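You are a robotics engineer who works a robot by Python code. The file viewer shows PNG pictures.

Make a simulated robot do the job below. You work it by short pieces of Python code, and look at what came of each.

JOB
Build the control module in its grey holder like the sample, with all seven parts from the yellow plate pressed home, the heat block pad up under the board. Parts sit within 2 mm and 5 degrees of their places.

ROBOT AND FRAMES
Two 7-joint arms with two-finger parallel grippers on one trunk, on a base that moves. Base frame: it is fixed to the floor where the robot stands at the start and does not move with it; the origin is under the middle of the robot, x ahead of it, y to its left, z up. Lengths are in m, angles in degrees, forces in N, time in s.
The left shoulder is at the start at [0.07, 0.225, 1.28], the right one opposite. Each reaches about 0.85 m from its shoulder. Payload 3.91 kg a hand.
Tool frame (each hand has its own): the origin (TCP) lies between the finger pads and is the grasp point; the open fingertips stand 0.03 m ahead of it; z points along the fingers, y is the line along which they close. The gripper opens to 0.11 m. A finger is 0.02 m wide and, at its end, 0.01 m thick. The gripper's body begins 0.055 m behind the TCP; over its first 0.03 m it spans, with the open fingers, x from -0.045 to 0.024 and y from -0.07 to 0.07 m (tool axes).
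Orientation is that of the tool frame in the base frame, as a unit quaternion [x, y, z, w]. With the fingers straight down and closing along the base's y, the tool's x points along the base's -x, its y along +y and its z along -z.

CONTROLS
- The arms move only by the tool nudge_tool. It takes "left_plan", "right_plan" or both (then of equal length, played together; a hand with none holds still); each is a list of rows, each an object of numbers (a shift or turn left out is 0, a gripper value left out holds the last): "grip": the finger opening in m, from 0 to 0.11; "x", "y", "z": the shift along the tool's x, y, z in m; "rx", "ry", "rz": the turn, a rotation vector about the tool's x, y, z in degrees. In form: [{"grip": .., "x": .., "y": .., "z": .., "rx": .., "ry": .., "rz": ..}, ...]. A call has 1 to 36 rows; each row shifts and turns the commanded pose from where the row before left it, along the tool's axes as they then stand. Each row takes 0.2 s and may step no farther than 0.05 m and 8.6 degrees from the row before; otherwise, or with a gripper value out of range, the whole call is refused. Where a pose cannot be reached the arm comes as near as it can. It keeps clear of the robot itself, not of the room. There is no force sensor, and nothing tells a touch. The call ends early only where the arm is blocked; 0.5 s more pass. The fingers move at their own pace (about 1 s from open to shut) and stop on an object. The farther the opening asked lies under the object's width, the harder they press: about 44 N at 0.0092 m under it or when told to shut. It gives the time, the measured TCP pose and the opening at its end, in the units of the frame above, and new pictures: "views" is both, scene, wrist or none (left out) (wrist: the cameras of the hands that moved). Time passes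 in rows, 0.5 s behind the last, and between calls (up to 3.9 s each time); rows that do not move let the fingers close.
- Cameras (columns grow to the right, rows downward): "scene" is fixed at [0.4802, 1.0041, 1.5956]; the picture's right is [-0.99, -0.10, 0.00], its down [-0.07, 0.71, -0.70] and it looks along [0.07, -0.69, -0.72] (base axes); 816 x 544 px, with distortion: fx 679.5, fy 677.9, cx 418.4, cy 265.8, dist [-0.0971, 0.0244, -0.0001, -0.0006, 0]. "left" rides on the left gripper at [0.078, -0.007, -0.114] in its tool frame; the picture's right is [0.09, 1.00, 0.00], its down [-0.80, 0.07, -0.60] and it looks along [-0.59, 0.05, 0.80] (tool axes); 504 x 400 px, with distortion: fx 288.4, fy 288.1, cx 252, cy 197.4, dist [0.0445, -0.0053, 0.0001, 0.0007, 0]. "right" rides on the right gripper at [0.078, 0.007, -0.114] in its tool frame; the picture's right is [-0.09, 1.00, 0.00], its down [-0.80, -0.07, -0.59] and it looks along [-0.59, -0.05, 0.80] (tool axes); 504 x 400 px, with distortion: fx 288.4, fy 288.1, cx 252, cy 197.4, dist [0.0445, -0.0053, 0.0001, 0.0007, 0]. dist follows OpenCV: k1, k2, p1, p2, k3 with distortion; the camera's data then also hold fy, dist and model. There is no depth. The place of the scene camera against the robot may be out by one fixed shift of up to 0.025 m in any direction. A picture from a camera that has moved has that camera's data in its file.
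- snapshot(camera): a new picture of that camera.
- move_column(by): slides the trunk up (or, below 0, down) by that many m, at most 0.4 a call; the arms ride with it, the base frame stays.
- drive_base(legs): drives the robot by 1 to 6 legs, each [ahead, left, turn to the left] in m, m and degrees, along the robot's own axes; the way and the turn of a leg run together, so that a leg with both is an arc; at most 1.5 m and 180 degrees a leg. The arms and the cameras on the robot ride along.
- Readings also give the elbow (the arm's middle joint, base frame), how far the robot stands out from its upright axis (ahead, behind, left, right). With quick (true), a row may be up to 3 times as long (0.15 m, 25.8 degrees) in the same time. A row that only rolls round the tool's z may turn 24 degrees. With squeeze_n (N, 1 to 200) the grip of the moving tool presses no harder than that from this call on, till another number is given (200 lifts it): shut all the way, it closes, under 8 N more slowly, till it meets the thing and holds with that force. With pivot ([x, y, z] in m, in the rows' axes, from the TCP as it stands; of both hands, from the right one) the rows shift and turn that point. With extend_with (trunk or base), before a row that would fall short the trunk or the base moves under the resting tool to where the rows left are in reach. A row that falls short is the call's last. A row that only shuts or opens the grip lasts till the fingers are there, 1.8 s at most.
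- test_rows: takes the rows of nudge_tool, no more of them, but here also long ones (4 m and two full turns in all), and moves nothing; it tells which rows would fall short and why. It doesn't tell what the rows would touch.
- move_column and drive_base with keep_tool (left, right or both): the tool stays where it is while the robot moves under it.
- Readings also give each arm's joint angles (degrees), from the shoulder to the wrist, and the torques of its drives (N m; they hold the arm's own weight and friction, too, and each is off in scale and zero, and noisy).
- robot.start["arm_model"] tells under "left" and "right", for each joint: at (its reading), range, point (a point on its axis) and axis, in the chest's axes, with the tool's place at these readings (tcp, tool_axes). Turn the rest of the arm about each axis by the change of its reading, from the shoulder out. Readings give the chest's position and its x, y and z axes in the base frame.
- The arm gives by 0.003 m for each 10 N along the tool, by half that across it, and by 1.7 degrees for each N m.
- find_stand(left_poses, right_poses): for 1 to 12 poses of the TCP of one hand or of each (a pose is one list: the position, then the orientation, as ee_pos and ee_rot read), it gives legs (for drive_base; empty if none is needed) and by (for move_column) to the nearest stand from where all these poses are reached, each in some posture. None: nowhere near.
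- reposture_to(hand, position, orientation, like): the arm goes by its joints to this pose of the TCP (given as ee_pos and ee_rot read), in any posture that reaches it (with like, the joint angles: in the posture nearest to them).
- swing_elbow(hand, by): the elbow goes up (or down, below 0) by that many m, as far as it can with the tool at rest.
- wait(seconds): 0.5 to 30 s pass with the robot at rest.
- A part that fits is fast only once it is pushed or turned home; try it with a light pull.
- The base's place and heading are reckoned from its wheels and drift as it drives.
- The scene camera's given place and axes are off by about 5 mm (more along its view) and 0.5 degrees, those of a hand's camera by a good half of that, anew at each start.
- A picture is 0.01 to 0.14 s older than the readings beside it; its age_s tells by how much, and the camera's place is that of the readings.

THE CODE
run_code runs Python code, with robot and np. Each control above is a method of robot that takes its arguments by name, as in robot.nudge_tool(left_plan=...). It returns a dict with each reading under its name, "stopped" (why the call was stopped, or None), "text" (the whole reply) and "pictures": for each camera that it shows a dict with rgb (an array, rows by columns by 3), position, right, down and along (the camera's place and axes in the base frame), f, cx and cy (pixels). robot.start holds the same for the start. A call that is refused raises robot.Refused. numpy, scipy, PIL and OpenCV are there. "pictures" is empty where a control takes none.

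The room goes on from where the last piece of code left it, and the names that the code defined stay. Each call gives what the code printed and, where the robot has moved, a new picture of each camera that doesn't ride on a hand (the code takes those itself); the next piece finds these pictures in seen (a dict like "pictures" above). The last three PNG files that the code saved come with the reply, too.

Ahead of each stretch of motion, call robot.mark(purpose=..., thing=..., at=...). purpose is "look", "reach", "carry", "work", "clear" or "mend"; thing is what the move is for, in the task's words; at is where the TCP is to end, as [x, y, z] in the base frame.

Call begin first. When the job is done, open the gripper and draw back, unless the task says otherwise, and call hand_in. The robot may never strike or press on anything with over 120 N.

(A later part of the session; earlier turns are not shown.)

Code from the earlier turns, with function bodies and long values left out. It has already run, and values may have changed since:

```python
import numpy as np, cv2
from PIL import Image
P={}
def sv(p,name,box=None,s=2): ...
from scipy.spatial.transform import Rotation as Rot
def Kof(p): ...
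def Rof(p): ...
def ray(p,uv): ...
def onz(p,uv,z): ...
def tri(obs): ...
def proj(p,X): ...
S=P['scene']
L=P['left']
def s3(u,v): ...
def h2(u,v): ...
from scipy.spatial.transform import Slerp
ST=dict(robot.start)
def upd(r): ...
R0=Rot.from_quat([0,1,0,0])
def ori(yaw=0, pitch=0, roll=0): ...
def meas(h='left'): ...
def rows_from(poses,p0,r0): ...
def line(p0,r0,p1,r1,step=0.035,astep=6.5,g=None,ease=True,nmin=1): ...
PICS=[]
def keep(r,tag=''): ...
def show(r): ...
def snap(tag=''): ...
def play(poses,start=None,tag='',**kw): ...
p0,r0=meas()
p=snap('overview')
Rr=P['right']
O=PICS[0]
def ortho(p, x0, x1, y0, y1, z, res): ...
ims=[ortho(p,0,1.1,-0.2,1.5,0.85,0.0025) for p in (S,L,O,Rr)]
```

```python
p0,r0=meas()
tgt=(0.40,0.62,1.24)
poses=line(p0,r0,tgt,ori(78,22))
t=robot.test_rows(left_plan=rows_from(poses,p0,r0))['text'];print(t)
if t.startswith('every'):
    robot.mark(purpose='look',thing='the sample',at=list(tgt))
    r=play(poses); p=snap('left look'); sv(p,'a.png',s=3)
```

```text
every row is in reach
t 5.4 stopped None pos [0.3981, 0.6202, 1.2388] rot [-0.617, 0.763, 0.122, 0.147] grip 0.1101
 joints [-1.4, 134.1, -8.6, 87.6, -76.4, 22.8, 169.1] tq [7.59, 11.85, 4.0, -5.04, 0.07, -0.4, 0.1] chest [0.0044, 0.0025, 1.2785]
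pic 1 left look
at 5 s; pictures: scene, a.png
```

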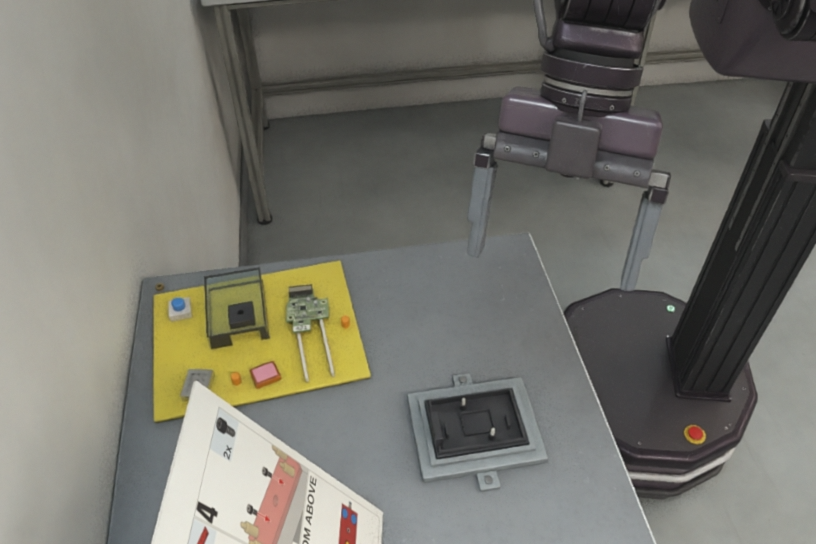

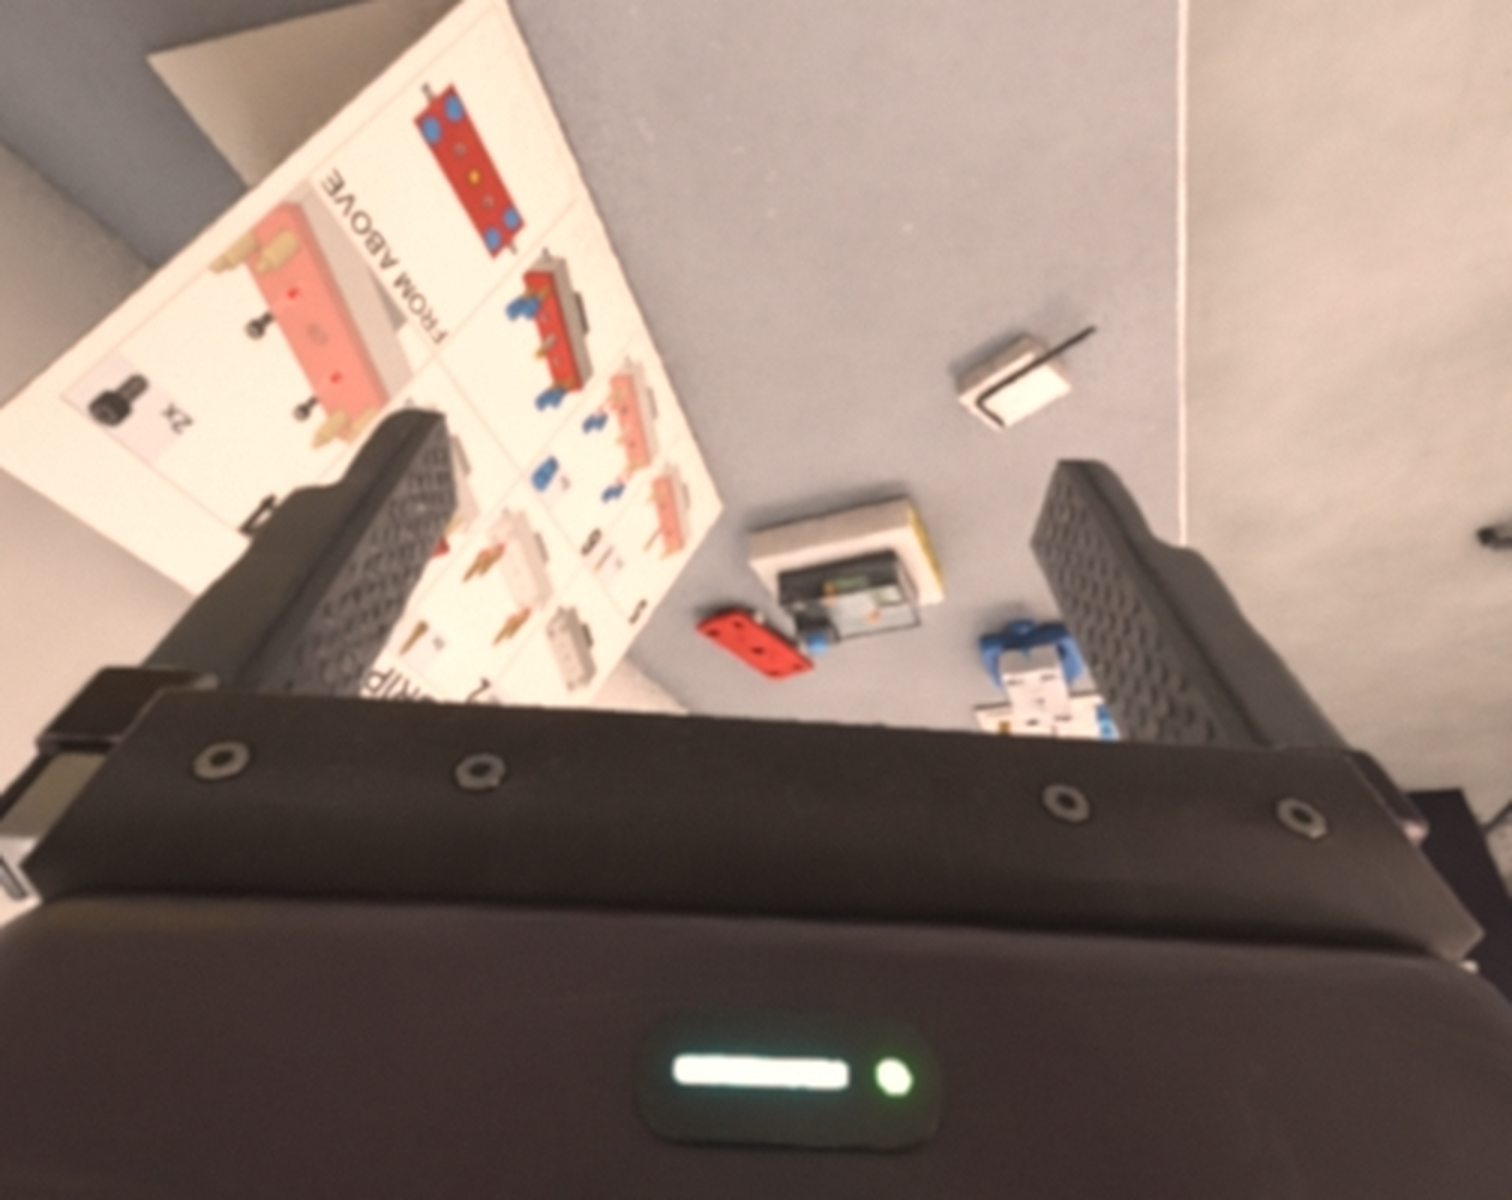

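```python
Q=PICS[1]
def h3(u,v): return ((u+.5)/3-.5,(v+.5)/3-.5)
for n,uv,z in [('sample',(850,600),0.91),('ped1',(750,537),0.87),('ped2',(910,500),0.87),('floorobj',(1490,540),0.03),('dark',(1462,792),0.0),('dark',(1462,792),0.7),('edge',(1183,10),.85),('edge',(1183,540),.85),('sheet',(722,508),.85),('blue',(1030,640),.87),('key',(1010,385),.87)]:
    print(n,onz(Q,h3(*uv),z))
print('sheet top',tri([(S,(195,382)),(Q,h3(-20,430))]))
print('foot',onz(Rr,h2(634,72),0),'foot2',onz(Rr,h2(678,290),0),'corner',onz(Rr,h2(757,152),0.85))
for uv in [(565,311),(612,290),(680,298),(755,385),(757,415),(735,445),(690,458),(625,455)]:
    print('base',onz(S,uv,0.2),onz(S,uv,0.25))
for uv in [(675,393),(730,398),(668,340)]: print('col',onz(S,uv,0.22))
sv(Q,'a.png',(230,150,340,240),10)
def pose(p,yaw,pitch=0): return list(map(float,p))+list(map(float,ori(yaw,pitch).as_quat()))
rp=[pose((0.447,0.563,0.88),15),pose((0.88,0.42,0.88),15),pose((0.815,0.54,0.88),15),pose((0.64,0.415,0.88),15),pose((0.447,0.563,0.97),15),pose((0.88,0.42,0.97),15)]
print(robot.find_stand(right_poses=rp)['text'])
print(robot.find_stand(left_poses=rp)['text'])
print(robot.find_stand(right_poses=rp,left_poses=[pose((0.36,1.15,1.02),15)])['text'])
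```

```text
sample [0.3944 1.1762 0.91  ]
ped1 [0.4797 1.1268 0.87  ]
ped2 [0.3407 1.0866 0.87  ]
floorobj [-1.1199  2.4809  0.03  ]
dark [-2.0435  4.4435  0.    ]
dark [-0.7518  2.3472  0.7   ]
edge [0.2202 0.7442 0.85  ]
edge [0.095  1.1959 0.85  ]
sheet [0.5029 1.1086 0.85  ]
blue [0.2111 1.3397 0.87  ]
key [0.2753 0.9629 0.87  ]
sheet top (array([0.6959, 0.7028, 1.113 ]), [0.008684989630036999, 0.008684989630036988])
foot [0.4246 0.2501 0.    ] foot2 [0.9119 0.3836 0.    ] corner [0.361  0.1915 0.85  ]
base [ 0.2059 -0.2149  0.2   ] [ 0.2157 -0.1712  0.25  ]
base [ 0.0704 -0.3054  0.2   ] [ 0.0851 -0.2585  0.25  ]
base [-0.1181 -0.2938  0.2   ] [-0.0967 -0.2473  0.25  ]
base [-0.2634 -0.015   0.2   ] [-0.2367  0.0215  0.25  ]
base [-0.2479  0.0738  0.2   ] [-0.2218  0.1072  0.25  ]
base [-0.1759  0.1612  0.2   ] [-0.1524  0.1914  0.25  ]
base [-0.063   0.2037  0.2   ] [-0.0436  0.2324  0.25  ]
base [0.0869 0.2081 0.2   ] [0.101  0.2366 0.25  ]
col [-0.047   0.0403  0.22  ]
col [-0.1811  0.0436  0.22  ]
col [-0.0538 -0.1239  0.22  ]
legs: [[0.225, 0.525, 0.0], [0.0, 0.0, 60.0]]
by: 0.1
legs: [[0.45, -0.075, 0.0]]
by: 0.0
legs: [[0.225, 0.6, 0.0], [0.0, 0.0, 30.0]]
by: 0.1
at 5 s; pictures: scene, a.png
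```

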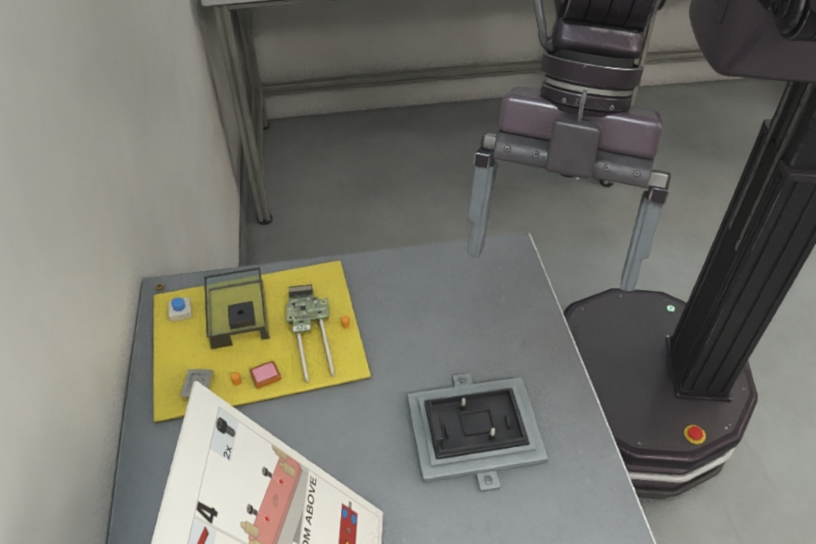

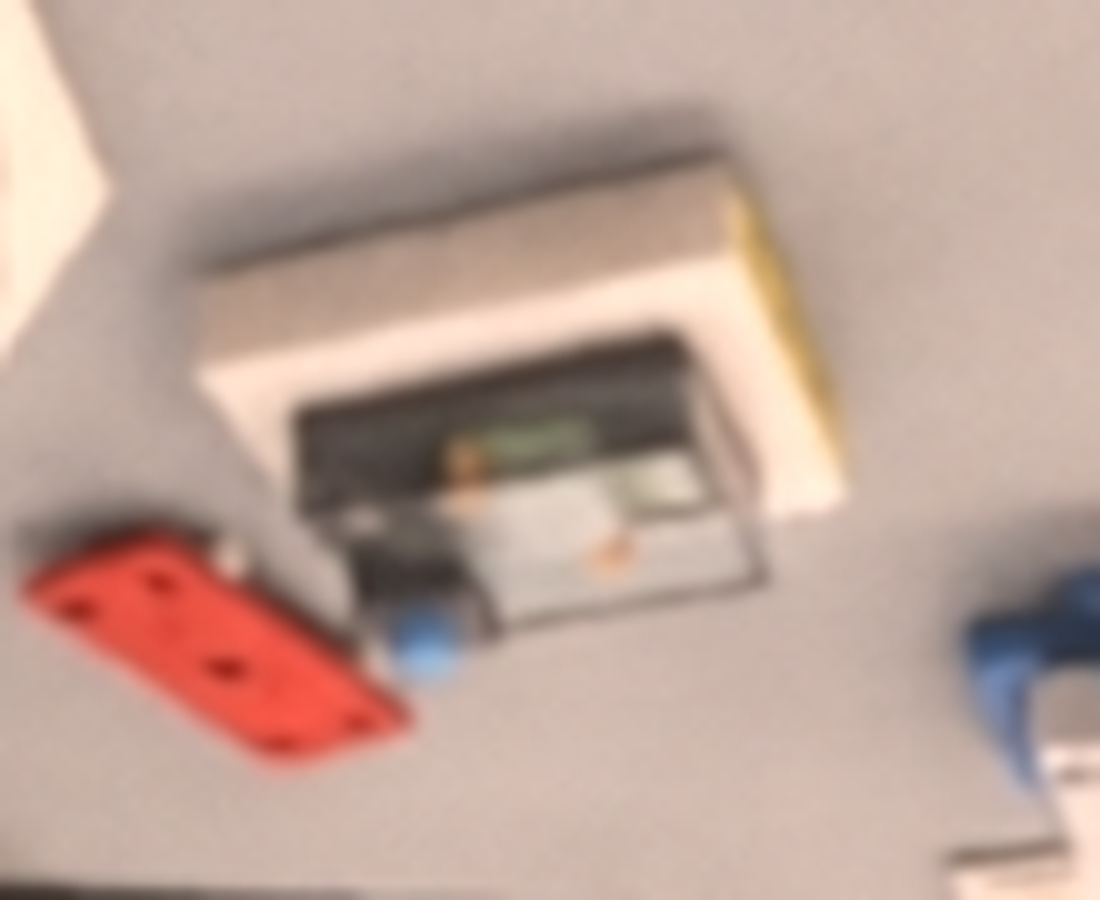

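```python
from scipy.optimize import least_squares
AM=robot.start['arm_model']
def fk(h,q,full=False):
    m=AM[h];R=np.eye(3);t=np.zeros(3);pts=[]
    for i in range(7):
        a=np.array(m['axis'][i]);a/=np.linalg.norm(a);p=np.array(m['point'][i])
        pts.append(R@p+t)
        Ri=Rot.from_rotvec(a*np.radians(q[i]-m['at'][i])).as_matrix()
        t=R@(p-Ri@p)+t;R=R@Ri
    T=np.array(m['tool_axes']).T
    out=(R@np.array(m['tcp'])+t,R@T)
    return out+(pts,) if full else out
def ik(h,p,Rm,q0,w=0.002):
    rg=np.array(AM[h]['range']);mid=rg.mean(1);half=(rg[:,1]-rg[:,0])/2
    def f(q):
        a,B=fk(h,q)
        return np.r_[(a-p)*10,Rot.from_matrix(B@Rm.T).as_rotvec()*2,w*10*((q-mid)/half)**3]
    s=least_squares(f,np.clip(q0,rg[:,0]+.1,rg[:,1]-.1),bounds=(rg[:,0],rg[:,1]),x_scale=50,max_nfev=60)
    a,B=fk(h,s.x)
    return s.x,np.linalg.norm(a-p),np.degrees(Rot.from_matrix(B@Rm.T).magnitude()),np.min(np.minimum(s.x-rg[:,0],rg[:,1]-s.x))
def tochest(p,yaw,stand,cz,pitch=0):
    Rz=Rot.from_euler('z',stand[2],degrees=True)
    return Rz.inv().apply(np.array(p)-np.array([stand[0],stand[1],cz]))-np.array([.0047,.002,0]),(Rz.inv()*ori(yaw,pitch)).as_matrix()
C0=np.array([0.361,0.1915]);hd=np.radians(15);eu=np.array([np.cos(hd),np.sin(hd)]);ev=np.array([-eu[1],eu[0]])
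for (u,v,H,cz) in [(-0.09,0.39,15,1.28),(-0.09,0.39,15,1.36),(-0.09,0.42,30,1.33)]:
    c=C0+eu*u+ev*v;stand=(c[0],c[1],H);print('stand',np.round(stand,3),cz)
    for n,p in [('holder',(0.447,0.563,0.885)),('holderUp',(0.447,0.563,0.98)),('board',(0.69,0.40,0.88)),('btn',(0.875,0.415,0.88)),('grey',(0.81,0.54,0.88))]:
        for yaw in (15,105,195,285):
            best=None
            for q7 in (-120,0,120):
                s=ik('right',*tochest(p,yaw,stand,cz),np.array([60,50,-40,100,0,40,q7.__float__()]))
                if best is None or (s[1]+s[2]*0.002-s[3]*1e-4)<(best[1]+best[2]*.002-best[3]*1e-4): best=s
            print('  ',n,yaw,np.round(best[0]),'err %.4f %.1f margin %.0f'%best[1:])
```

```text
stand [ 0.173  0.545 15.   ] 1.28
   holder 15 [  97.   12. -127.  125.  -56.  -13. -164.] err 0.0000 0.0 margin 8
   holder 105 [  91.   16. -121.  124.  -64.  -16.  104.] err 0.0000 0.0 margin 20
   holder 195 [  91.   16. -121.  124.  -63.  -15.   14.] err 0.0000 0.0 margin 20
   holder 285 [  91.   16. -121.  124.  -63.  -15.  -76.] err 0.0000 0.0 margin 20
   holderUp 15 [ 115.   15. -119.  135.  -58.    3. -155.] err 0.0000 0.0 margin 9
   holderUp 105 [ 111.   17. -116.  135.  -62.    1.  114.] err 0.0000 0.0 margin 9
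   holderUp 195 [ 112.   16. -117.  135.  -61.    2.   24.] err 0.0000 0.0 margin 9
   holderUp 285 [ 112.   16. -117.  135.  -61.    2.  -66.] err 0.0000 0.0 margin 9
   board 15 [  84.   53. -108.   96.  -68.   -6.  133.] err 0.0000 0.0 margin 16
   board 105 [  86.   52. -111.   96.  -66.   -5.   44.] err 0.0000 0.0 margin 18
   board 195 [  86.   52. -111.   96.  -66.   -5.  -46.] err 0.0000 0.0 margin 18
   board 285 [  89.   51. -115.   96.  -65.   -3. -135.] err 0.0000 0.0 margin 19
   btn 15 [ 58.  16.  -7.  25. -64. -75.  53.] err 0.0000 0.0 margin 20
   btn 105 [ 59.  16. -10.  23. -65. -72. -35.] err 0.0001 0.0 margin 19
   btn 195 [  84.   15. -131.   27.  -62.   33.  -67.] err 0.0000 0.0 margin 16
   btn 285 [ 45.   8.   9.  45. -31. -91. 109.] err 0.0000 0.0 margin 24
   grey 15 [  83.   14. -110.   45.  -70.   10.  124.] err 0.0000 0.0 margin 14
   grey 105 [  85.   13. -116.   46.  -67.   15.   37.] err 0.0000 0.0 margin 17
   grey 195 [  85.   13. -116.   46.  -67.   15.  -53.] err 0.0000 0.0 margin 17
   grey 285 [  88.   12. -124.   49.  -62.   20. -137.] err 0.0000 0.0 margin 22
stand [ 0.173  0.545 15.   ] 1.36
   holder 15 [  85.   10. -133.  113.  -50.  -20. -172.] err 0.0000 0.0 margin 0
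   holder 105 [  71.   20. -117.  111.  -65.  -28.   89.] err 0.0000 0.0 margin 19
   holder 195 [  71.   20. -117.  111.  -64.  -28.   -1.] err 0.0000 0.0 margin 20
   holder 285 [-11.  19. -52. 114.  40. -94. 105.] err 0.0000 0.0 margin 21
   holderUp 15 [ 100.   12. -126.  127.  -57.  -11. -162.] err 0.0000 0.0 margin 10
   holderUp 105 [  94.   16. -120.  126.  -63.  -13.  106.] err 0.0000 0.0 margin 18
   holderUp 195 [  95.   16. -121.  126.  -63.  -13.   16.] err 0.0000 0.0 margin 18
   holderUp 285 [  95.   16. -121.  126.  -63.  -13.  -74.] err 0.0000 0.0 margin 18
   board 15 [ 65.  49. -96.  85. -64. -14. 123.] err 0.0000 0.0 margin 20
   board 105 [  69.   48. -101.   85.  -62.  -12.   35.] err 0.0000 0.0 margin 22
   board 195 [  69.   48. -101.   85.  -62.  -12.  -55.] err 0.0000 0.0 margin 22
   board 285 [  75.   47. -110.   86.  -58.   -8. -142.] err 0.0000 0.0 margin 26
   btn 15 [ 48.   9.   3.  28. -16. -76.   7.] err 0.0000 0.0 margin 26
   btn 105 [ 48.   9.   2.  27. -18. -75. -80.] err 0.0000 0.0 margin 25
   btn 195 [  54.   12.   -5.   18.  -33.  -69. -156.] err 0.0001 0.0 margin 16
   btn 285 [ 46.   7.   5.  30.  -6. -77.  87.] err 0.0000 0.0 margin 28
   grey 15 [  73.    3. -116.   24.  -63.   16.  119.] err 0.0001 0.0 margin 21
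   grey 105 [  74.    4. -120.   26.  -61.   19.   32.] err 0.0000 0.0 margin 23
   grey 195 [  51.    6.  -25.   27.  -59.  -63. -112.] err 0.0001 0.0 margin 25
   grey 285 [ 35.  -2.  -5.  48. -10. -84. 105.] err 0.0000 0.0 margin 21
stand [ 0.165  0.574 30.   ] 1.33
   holder 15 [  81.   39. -128.  129.  -57.  -31. -172.] err 0.0000 0.0 margin 0
   holder 105 [  68.   45. -113.  128.  -67.  -35.   93.] err 0.0000 0.0 margin 16
   holder 195 [  69.   45. -114.  128.  -67.  -35.    3.] err 0.0000 0.0 margin 16
   holder 285 [  69.   45. -114.  128.  -66.  -35.  -86.] err 0.0000 0.0 margin 16
   holderUp 15 [ 100.   39. -125.  143.  -66.  -18. -157.] err 0.0000 0.0 margin 1
   holderUp 105 [  97.   41. -123.  143.  -68.  -18.  112.] err 0.0000 0.0 margin 1
   holderUp 195 [  97.   40. -123.  143.  -68.  -18.   22.] err 0.0000 0.0 margin 1
   holderUp 285 [  97.   40. -123.  143.  -68.  -18.  -68.] err 0.0000 0.0 margin 1
   board 15 [ 49.  78. -80.  99. -62. -13. 123.] err 0.0000 0.0 margin 22
   board 105 [ 53.  78. -84. 100. -61. -12.  33.] err 0.0000 0.0 margin 23
   board 195 [ 53.  78. -84. 100. -61. -12. -57.] err 0.0000 0.0 margin 23
   board 285 [  59.   78.  -91.  100.  -60.  -11. -146.] err 0.0000 0.0 margin 24
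   btn 15 [  72.   47. -101.   41.  -65.    9.  103.] err 0.0000 0.0 margin 19
   btn 105 [  73.   47. -104.   42.  -64.   11.   14.] err 0.0000 0.0 margin 20
   btn 195 [  74.   47. -105.   42.  -64.   11.  -76.] err 0.0000 0.0 margin 20
   btn 285 [ 35.  27.  21.  43. -62. -81. 133.] err 0.0003 0.1 margin 22
   grey 15 [ 73.  44. -99.  62. -66.  -1. 124.] err 0.0000 0.0 margin 18
   grey 105 [  76.   44. -105.   63.  -64.    2.   36.] err 0.0000 0.0 margin 20
   grey 195 [  77.   44. -106.   63.  -63.    2.  -54.] err 0.0000 0.0 margin 21
   grey 285 [  81.   43. -114.   65.  -60.    6. -140.] err 0.0000 0.0 margin 24
at 5 s; pictures: none, as the robot has not moved
```

```python
robot.mark(purpose='reach',thing='the stand at the holder, the yellow plate and the sample',at=[0.453,0.676,1.207])
r=upd(robot.drive_base(legs=[[0.04,0.52,0],[0.135,0.014,22]]))
print(r['text'])
def keep(r,tag='',h='right'):
    p=r['pictures'].get(h)
    if p is not None:
        p=dict(p); p['tcp']=np.array(r[h+'_ee_pos']); p['q']=np.array(r[h+'_ee_rot']); p['grip']=r[h+'_grip_width']; p['tag']=tag; p['h']=h
        PICS.append(p); print('pic',len(PICS)-1,h,tag)
    return p
def snap(tag='',h='right'):
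    r=robot.snapshot(camera=h)
    rr=dict(ST); rr.update(r); return keep(rr,tag,h)
def meas(h='right'): return np.array(ST[h+'_ee_pos'],float),Rot.from_quat(ST[h+'_ee_rot'])
def ypr(R): 
    e=(R*R0.inv()).as_euler('ZYX',degrees=True); return np.array([e[0]%360,-e[1],e[2]])
def show(r,h='right'):
    print('t',r['t'],'stopped',r['stopped'],'pos',r[h+'_ee_pos'],'ypr',np.round(ypr(Rot.from_quat(r[h+'_ee_rot'])),2),'grip',r[h+'_grip_width'])
    print(' joints',r[h+'_joint angles'],'tq',r[h+'_joint torques'],'chest',r['chest position'])
p=snap('after drive','left');sv(p,'a.png',s=2)
p=snap('after drive','right');sv(p,'b.png',s=2)
```

```text
t: 10.7
left_ee_pos: [0.3203, 1.2857, 1.2376]
left_ee_rot: [0.747, -0.637, -0.147, -0.12]
left_grip_width: 0.1101
left_joint angles: [-1.6, 134.2, -8.5, 87.5, -76.4, 22.8, 169.0]
left_joint torques: [7.73, 12.19, 3.59, -5.14, 0.02, -0.45, 0.21]
left_elbow: [0.1022, 1.0068, 1.4838]
right_ee_pos: [0.4607, 0.677, 1.2062]
right_ee_rot: [-0.186, 0.983, -0.002, -0.001]
right_grip_width: 0.11
right_joint angles: [153.0, 16.1, -108.3, 122.2, -53.5, 50.6, -156.9]
right_joint torques: [12.51, 2.9, 4.71, -8.92, -0.1, -0.02, 0.1]
right_elbow: [0.4767, 0.3712, 1.5364]
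trunk travel left (down, up): [-0.775, 0.165]
robot x, y, heading: [0.1717, 0.5611, 21.2]
stands out: [0.471, 0.265, 0.654, 0.356]
chest position: [0.177, 0.5675, 1.2791]
chest axes: [[0.9313, 0.3642, -0.004], [-0.3642, 0.9313, -0.0026], [0.0028, 0.0038, 1.0]]
pic 2 left after drive
pic 3 right after drive
at 11 s; pictures: scene, a.png, b.png
```

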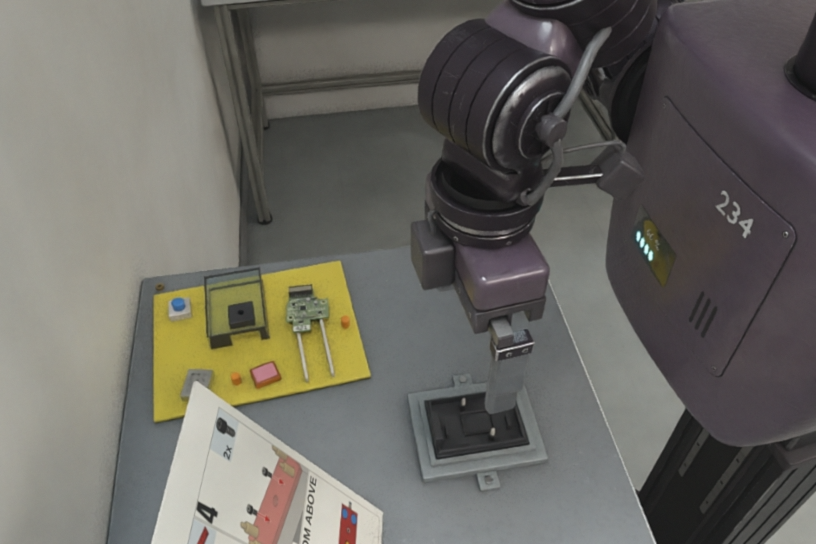

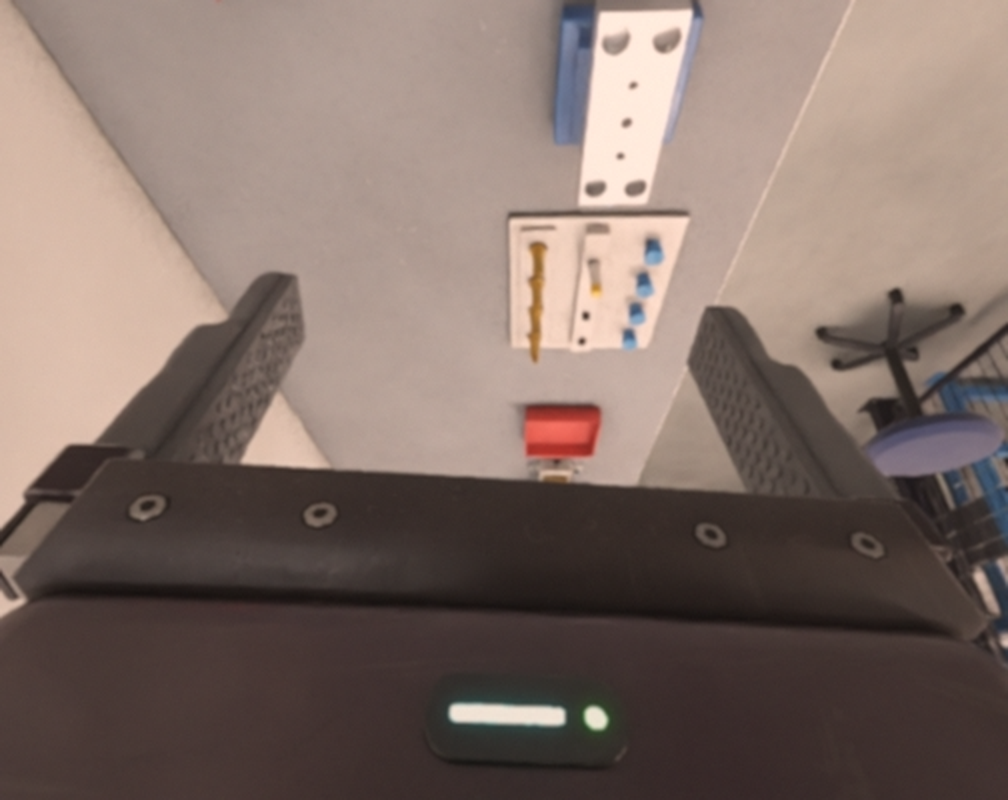

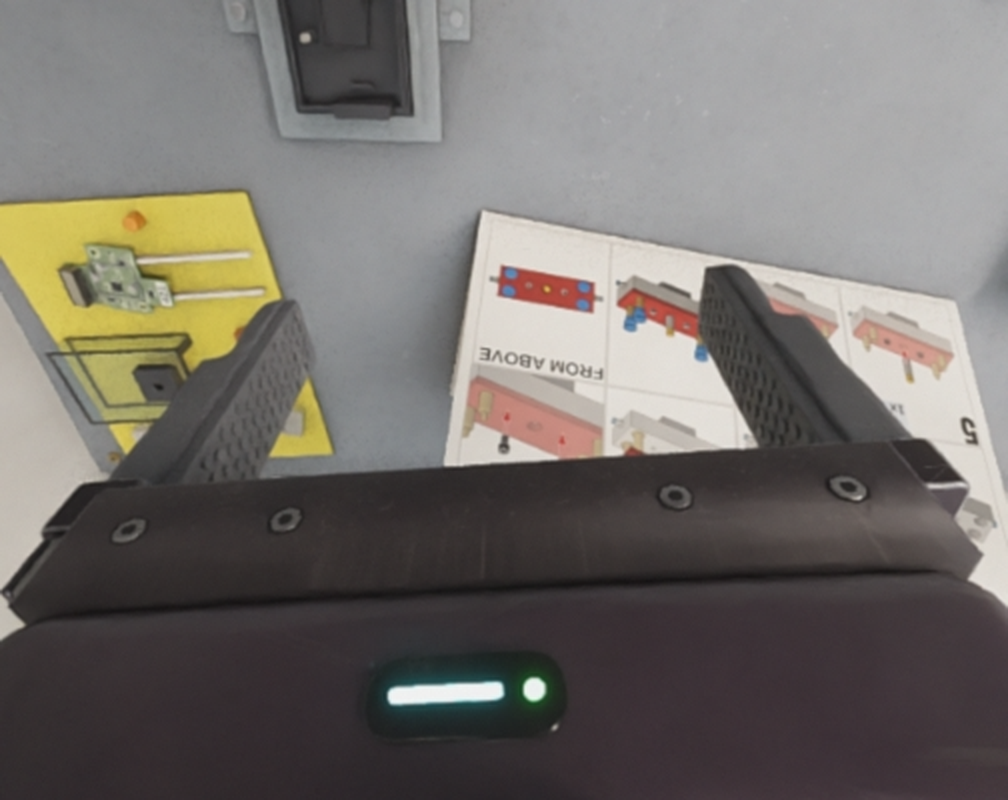

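```python
def play(poses,h='right',start=None,**kw):
    p0,r0=start if start is not None else meas(h)
    rows=rows_from(poses,p0,r0)
    r=upd(robot.nudge_tool(**{h+'_plan':rows},**kw)); show(r,h); return r
def test(poses,h='right',start=None):
    p0,r0=start if start is not None else meas(h)
    t=robot.test_rows(**{h+'_plan':rows_from(poses,p0,r0)})['text']; print(t); return t.startswith('every')
R3=PICS[3]
print('drift check',onz(R3,h2(484,210),0.852),onz(R3,h2(245,191),0.853),onz(R3,h2(278,137),0.858),onz(R3,h2(441,140),0.858))
print('old',onz(L,h2(794,346),0.852),onz(L,h2(544,376),0.853),onz(L,h2(588,322),0.858),onz(L,h2(763,291),0.858))
p0,r0=meas('left')
tgt=(0.395,1.155,1.02)
poses=line(p0,r0,tgt,ori(100,0))
if test(poses,'left'):
    robot.mark(purpose='look',thing='the sample',at=list(tgt))
    r=play(poses,'left'); p=snap('sample','left'); sv(p,'a.png',s=3)
```

```text
drift check [0.5399 0.6824 0.852 ] [0.5796 0.4979 0.853 ] [0.5299 0.5221 0.858 ] [0.4969 0.6378 0.858 ]
old [0.5399 0.6848 0.852 ] [0.5819 0.5039 0.853 ] [0.5292 0.5285 0.858 ] [0.4955 0.6432 0.858 ]
left hand would fall short: row 4, 5, 6, 7, 8, 9 (row 4: joint 5, 7 at its end (1 is at the shoulder); short by 0.028 m and 2.0 degrees; another posture of the arm reaches the last pose; with extend_with the robot looks for a place from which the rows are in reach)
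at 11 s; pictures: scene
```

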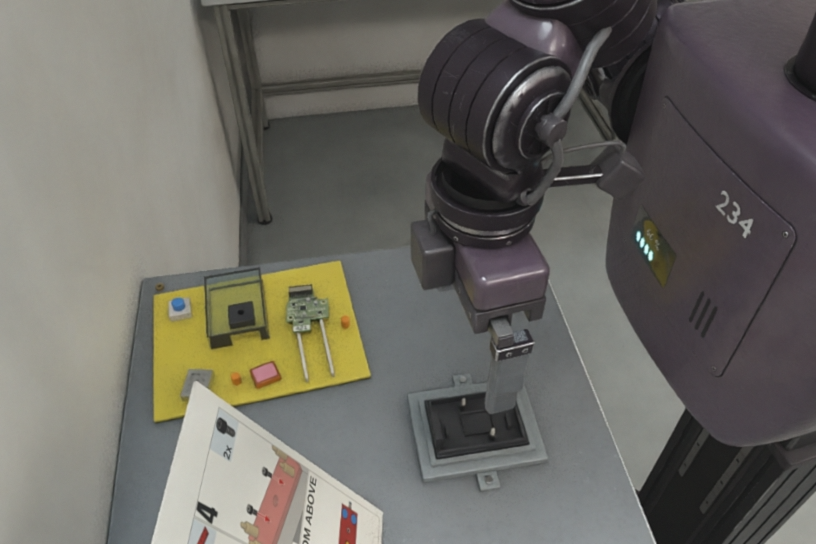

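```python
p0,r0=meas('left')
for yw in (60,45,25):
    c=np.array([0.40,1.16]); d=np.array([np.cos(np.radians(yw)),np.sin(np.radians(yw))])
    tgt=(*(c+0.005*d),1.01)
    poses=line(p0,r0,tgt,ori(yw,0))
    if test(poses,'left'):
        robot.mark(purpose='look',thing='the sample',at=list(map(float,tgt)))
        r=play(poses,'left'); p=snap('sample','left'); sv(p,'a.png',s=3); break
```

```text
every row is in reach
t 13.1 stopped None pos [0.4015, 1.1629, 1.0114] ypr [60.26 -0.06 -0.1 ] grip 0.1101
 joints [-29.1, 122.4, 3.0, 99.1, -55.7, 23.0, 154.6] tq [10.59, 9.43, 4.36, -3.26, 0.03, -0.03, 0.1] chest [0.1771, 0.5661, 1.2807]
pic 4 left sample
at 13 s; pictures: scene, a.png
```

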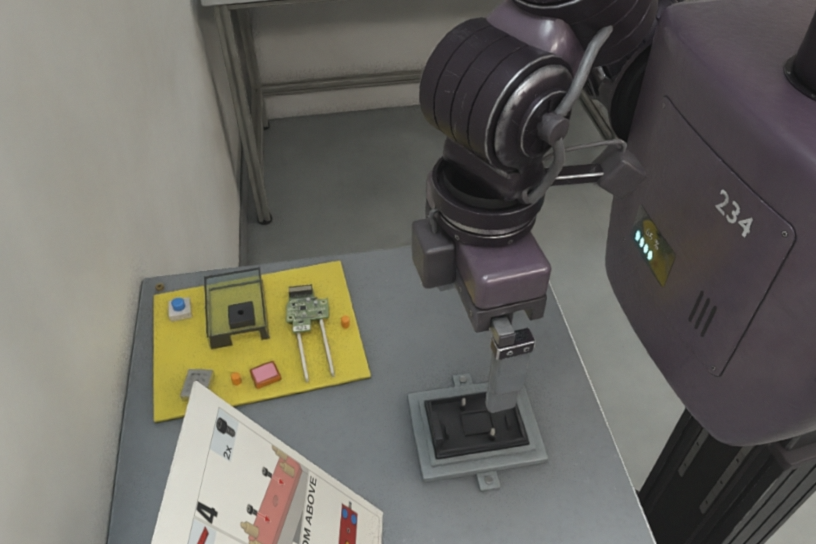

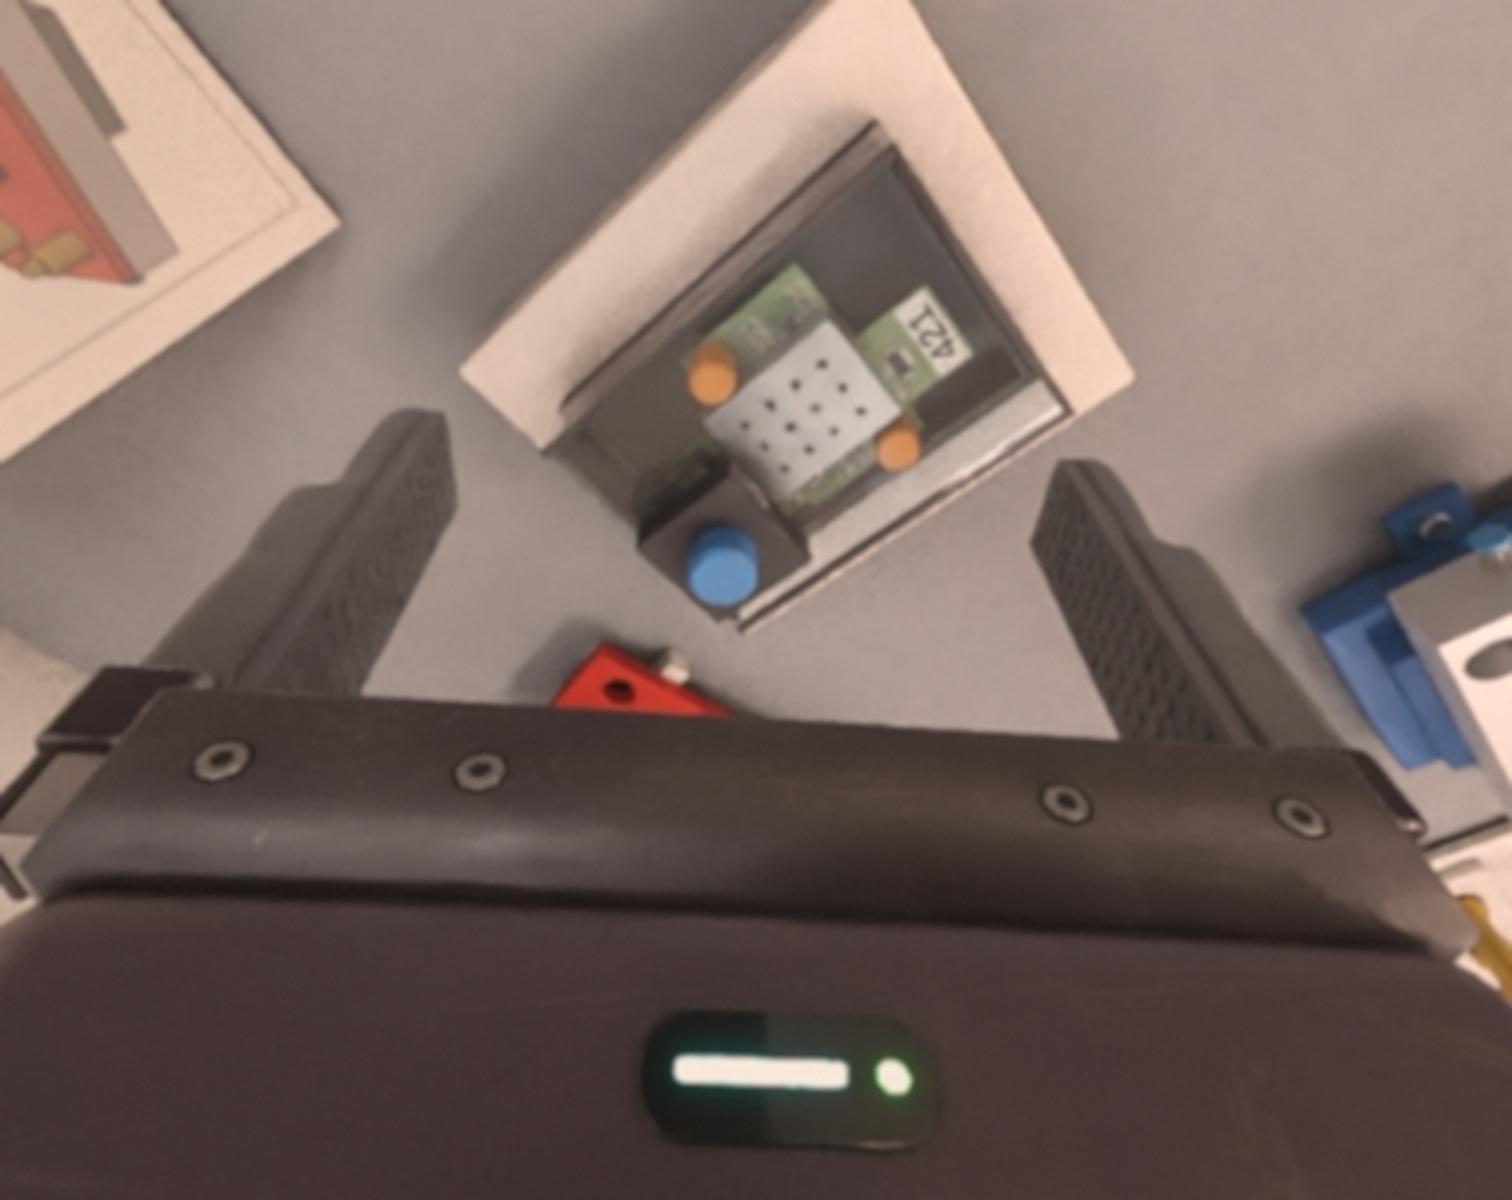

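```python
def snapN(tag='',h='right',n=6):
    acc=[];
    for i in range(n):
        r=robot.snapshot(camera=h); acc.append(r['pictures'][h]['rgb'].astype('f4'))
    p=dict(r['pictures'][h]); p['rgb']=np.clip(np.mean(acc,0)+.5,0,255).astype('u1')
    if h=='scene': return p
    p['tcp']=np.array(ST[h+'_ee_pos']);p['q']=np.array(ST[h+'_ee_rot']);p['grip']=ST[h+'_grip_width'];p['tag']=tag;p['h']=h
    if h+'_ee_pos' in r: p['tcp']=np.array(r[h+'_ee_pos']);p['q']=np.array(r[h+'_ee_rot']);p['grip']=r[h+'_grip_width']
    PICS.append(p);print('pic',len(PICS)-1,h,tag,'noise',np.std(acc[0]-acc[-1]));return p
def pix(p,pts):
    c=(pts-np.array(p['position']))@Rof(p)
    x=c[...,0]/c[...,2];y=c[...,1]/c[...,2];r2=x*x+y*y;k=p['dist']
    f=1+k[0]*r2+k[1]*r2*r2
    xd=x*f+2*k[2]*x*y+k[3]*(r2+2*x*x);yd=y*f+k[2]*(r2+2*y*y)+2*k[3]*x*y
    return xd*p['f']+p['cx'],yd*p.get('fy',p['f'])+p['cy']
def orth(p,c,z,yaw=15,half=(0.08,0.08),res=0.0002,grid=0.01,gain=1.0,gamma=1.0):
    # picture: up = direction yaw (a), left = b
    a=np.arange(half[0],-half[0],-res);b=np.arange(half[1],-half[1],-res)
    A,B=np.meshgrid(a,b,indexing='ij');cs,sn=np.cos(np.radians(yaw)),np.sin(np.radians(yaw))
    pts=np.stack([c[0]+A*cs-B*sn,c[1]+A*sn+B*cs,np.full_like(A,z)],-1)
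    u,v=pix(p,pts)
    im=cv2.remap(p['rgb'],np.clip(u,-10,2000).astype('f4'),np.clip(v,-10,2000).astype('f4'),cv2.INTER_CUBIC)
    im=np.clip(255*(im/255.*gain)**gamma,0,255).astype('u1')
    if grid:
        ov=im.copy()
        for g in np.arange(-np.floor(half[0]/grid+1e-6)*grid,half[0],grid):
            y=int(round((half[0]-g)/res));cv2.line(ov,(0,y),(im.shape[1],y),(0,255,255) if abs(g)>1e-6 else (255,0,0),1);cv2.putText(im,'%d'%round(g*1000),(2,y-2),0,0.4,(255,255,0));cv2.putText(ov,'%d'%round(g*1000),(2,y-2),0,0.4,(255,255,0))
        for g in np.arange(-np.floor(half[1]/grid+1e-6)*grid,half[1],grid):
            x=int(round((half[1]-g)/res));cv2.line(ov,(x,0),(x,im.shape[0]),(0,255,255) if abs(g)>1e-6 else (255,0,0),1);cv2.putText(im,'%d'%round(g*1000),(x+2,12),0,0.4,(255,255,0));cv2.putText(ov,'%d'%round(g*1000),(x+2,12),0,0.4,(255,255,0))
        im=cv2.addWeighted(im,0.7,ov,0.3,0)
    return im
def sav(im,n): Image.fromarray(im).save(n)
SP=snapN('sample avg','left',8)
sv(SP,'a.png',(165,25,375,225),6.5)
print(onz(SP,h3(805,410),0.91))
sav(orth(SP,onz(SP,h3(805,410),0.905),0.905,half=(0.085,0.07),res=0.00015,gamma=0.8),'b.png')
```

```text
pic 5 left sample avg noise 2.6331587
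[0.3977 1.1862 0.91  ]
at 13 s; pictures: a.png, b.png
```

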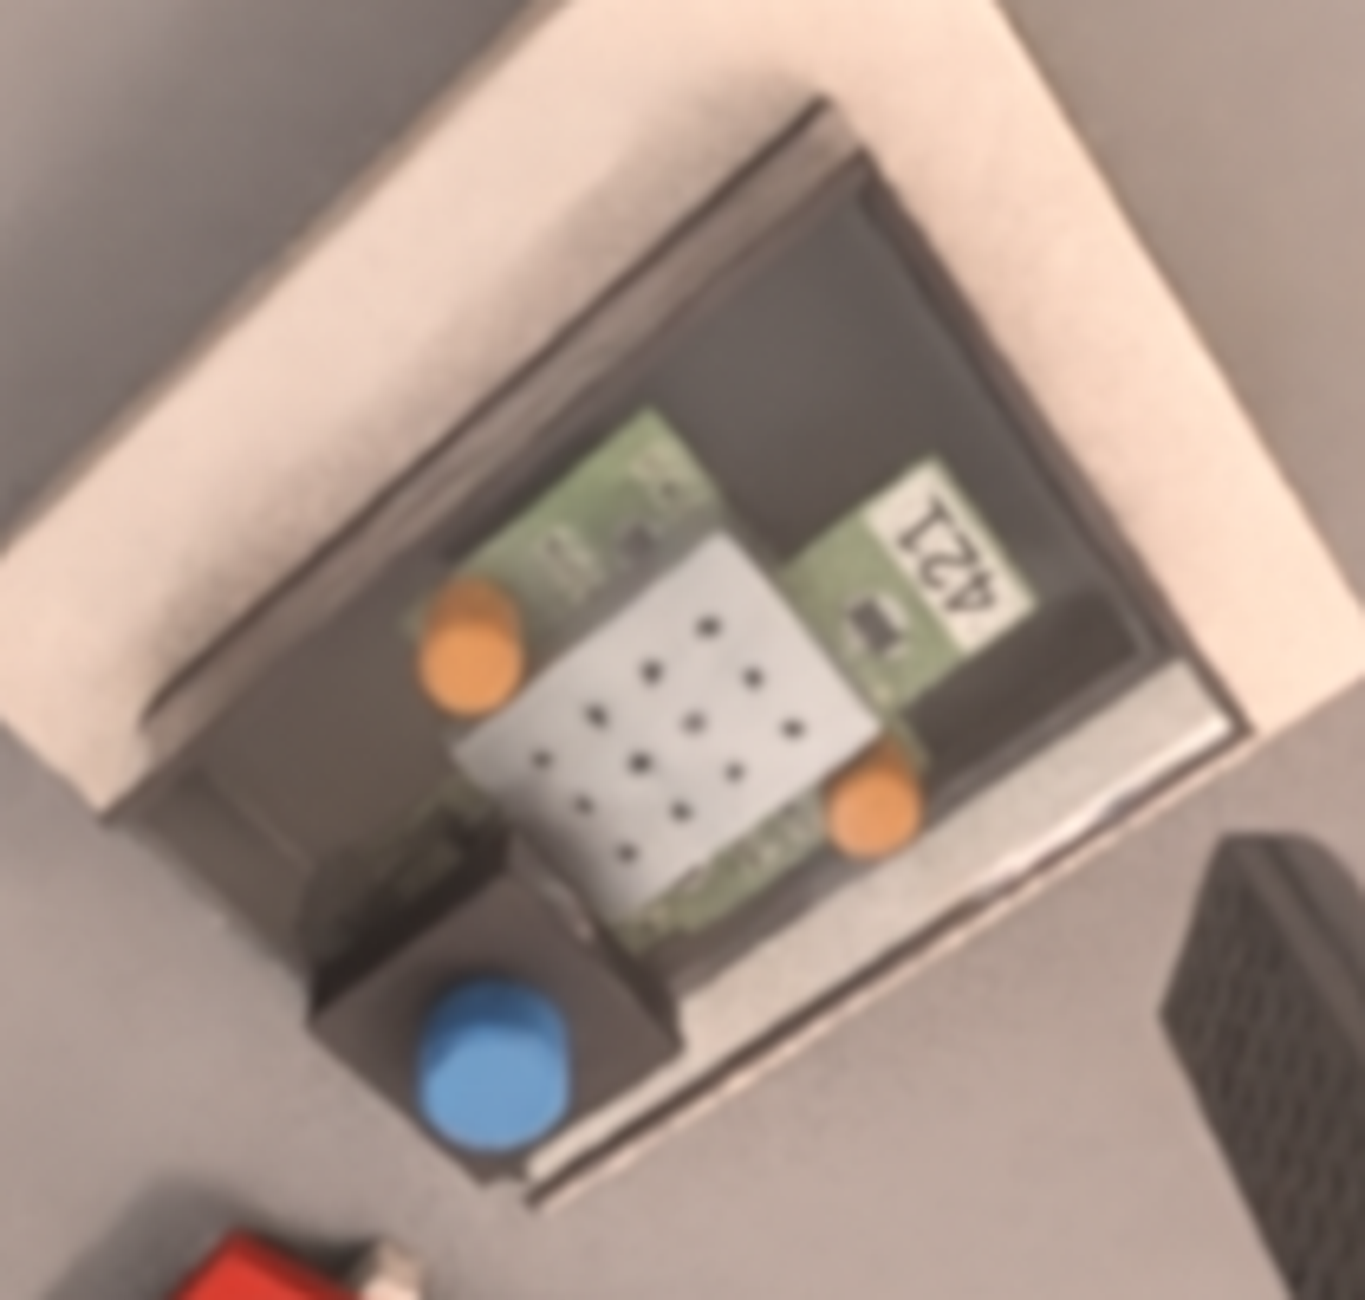

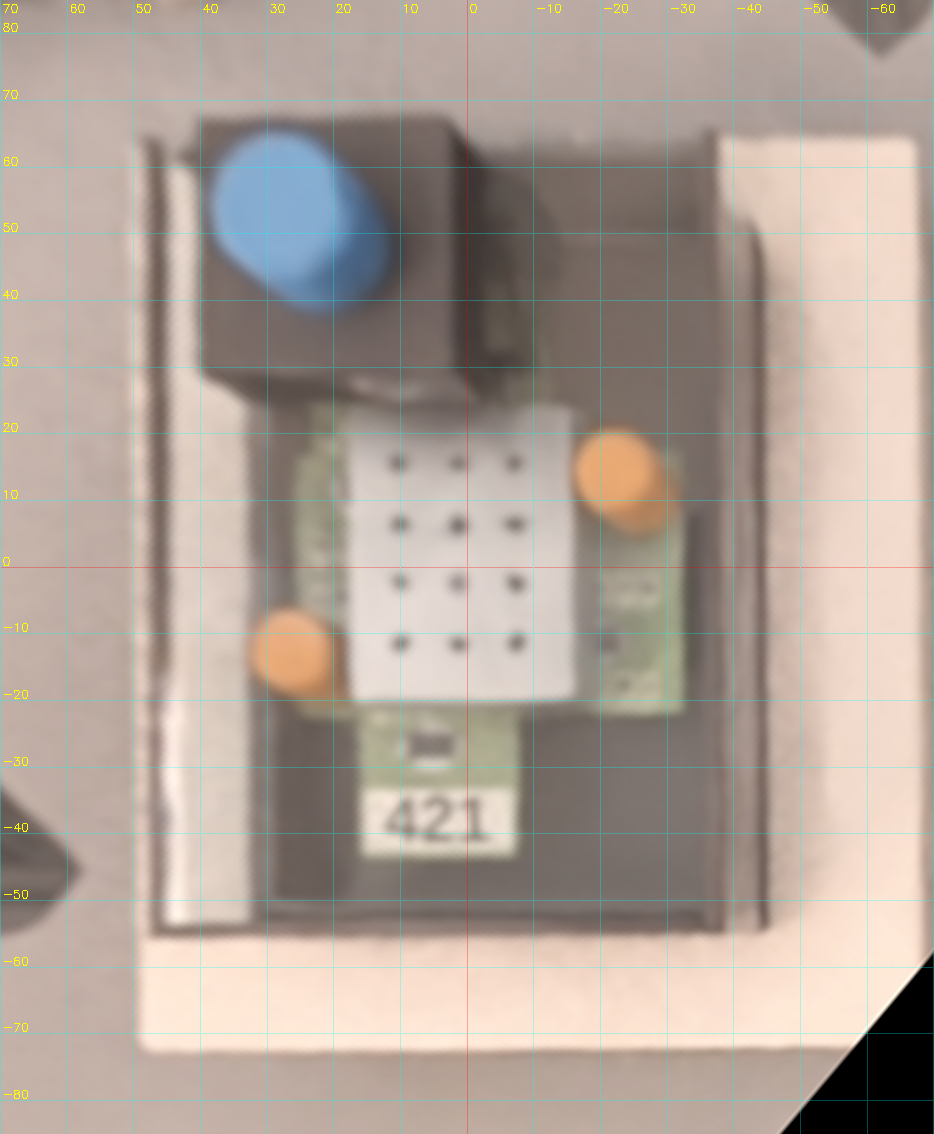

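```python
p0,r0=meas()
tgt=(0.445,0.556,0.965)
poses=line(p0,r0,tgt,ori(285,0))
if test(poses):
    robot.mark(purpose='reach',thing='the heat block, by way of the holder',at=list(tgt))
    r=play(poses); H1=snapN('holder 285'); sv(H1,'a.png',s=3)
    sav(orth(H1,(0.445,0.557),0.865,half=(0.085,0.07),res=0.00015,gamma=0.6),'b.png')
```

```text
every row is in reach
t 17.9 stopped None pos [0.4439, 0.5537, 0.9675] ypr [285.11   0.23  -0.11] grip 0.11
 joints [117.8, 22.1, -127.6, 143.5, -54.1, -3.7, -62.2] tq [14.81, 0.44, 5.02, 0.35, -0.1, -0.15, 0.1] chest [0.1773, 0.5656, 1.2803]
pic 6 right holder 285 noise 3.649398
at 18 s; pictures: scene, a.png, b.png
```

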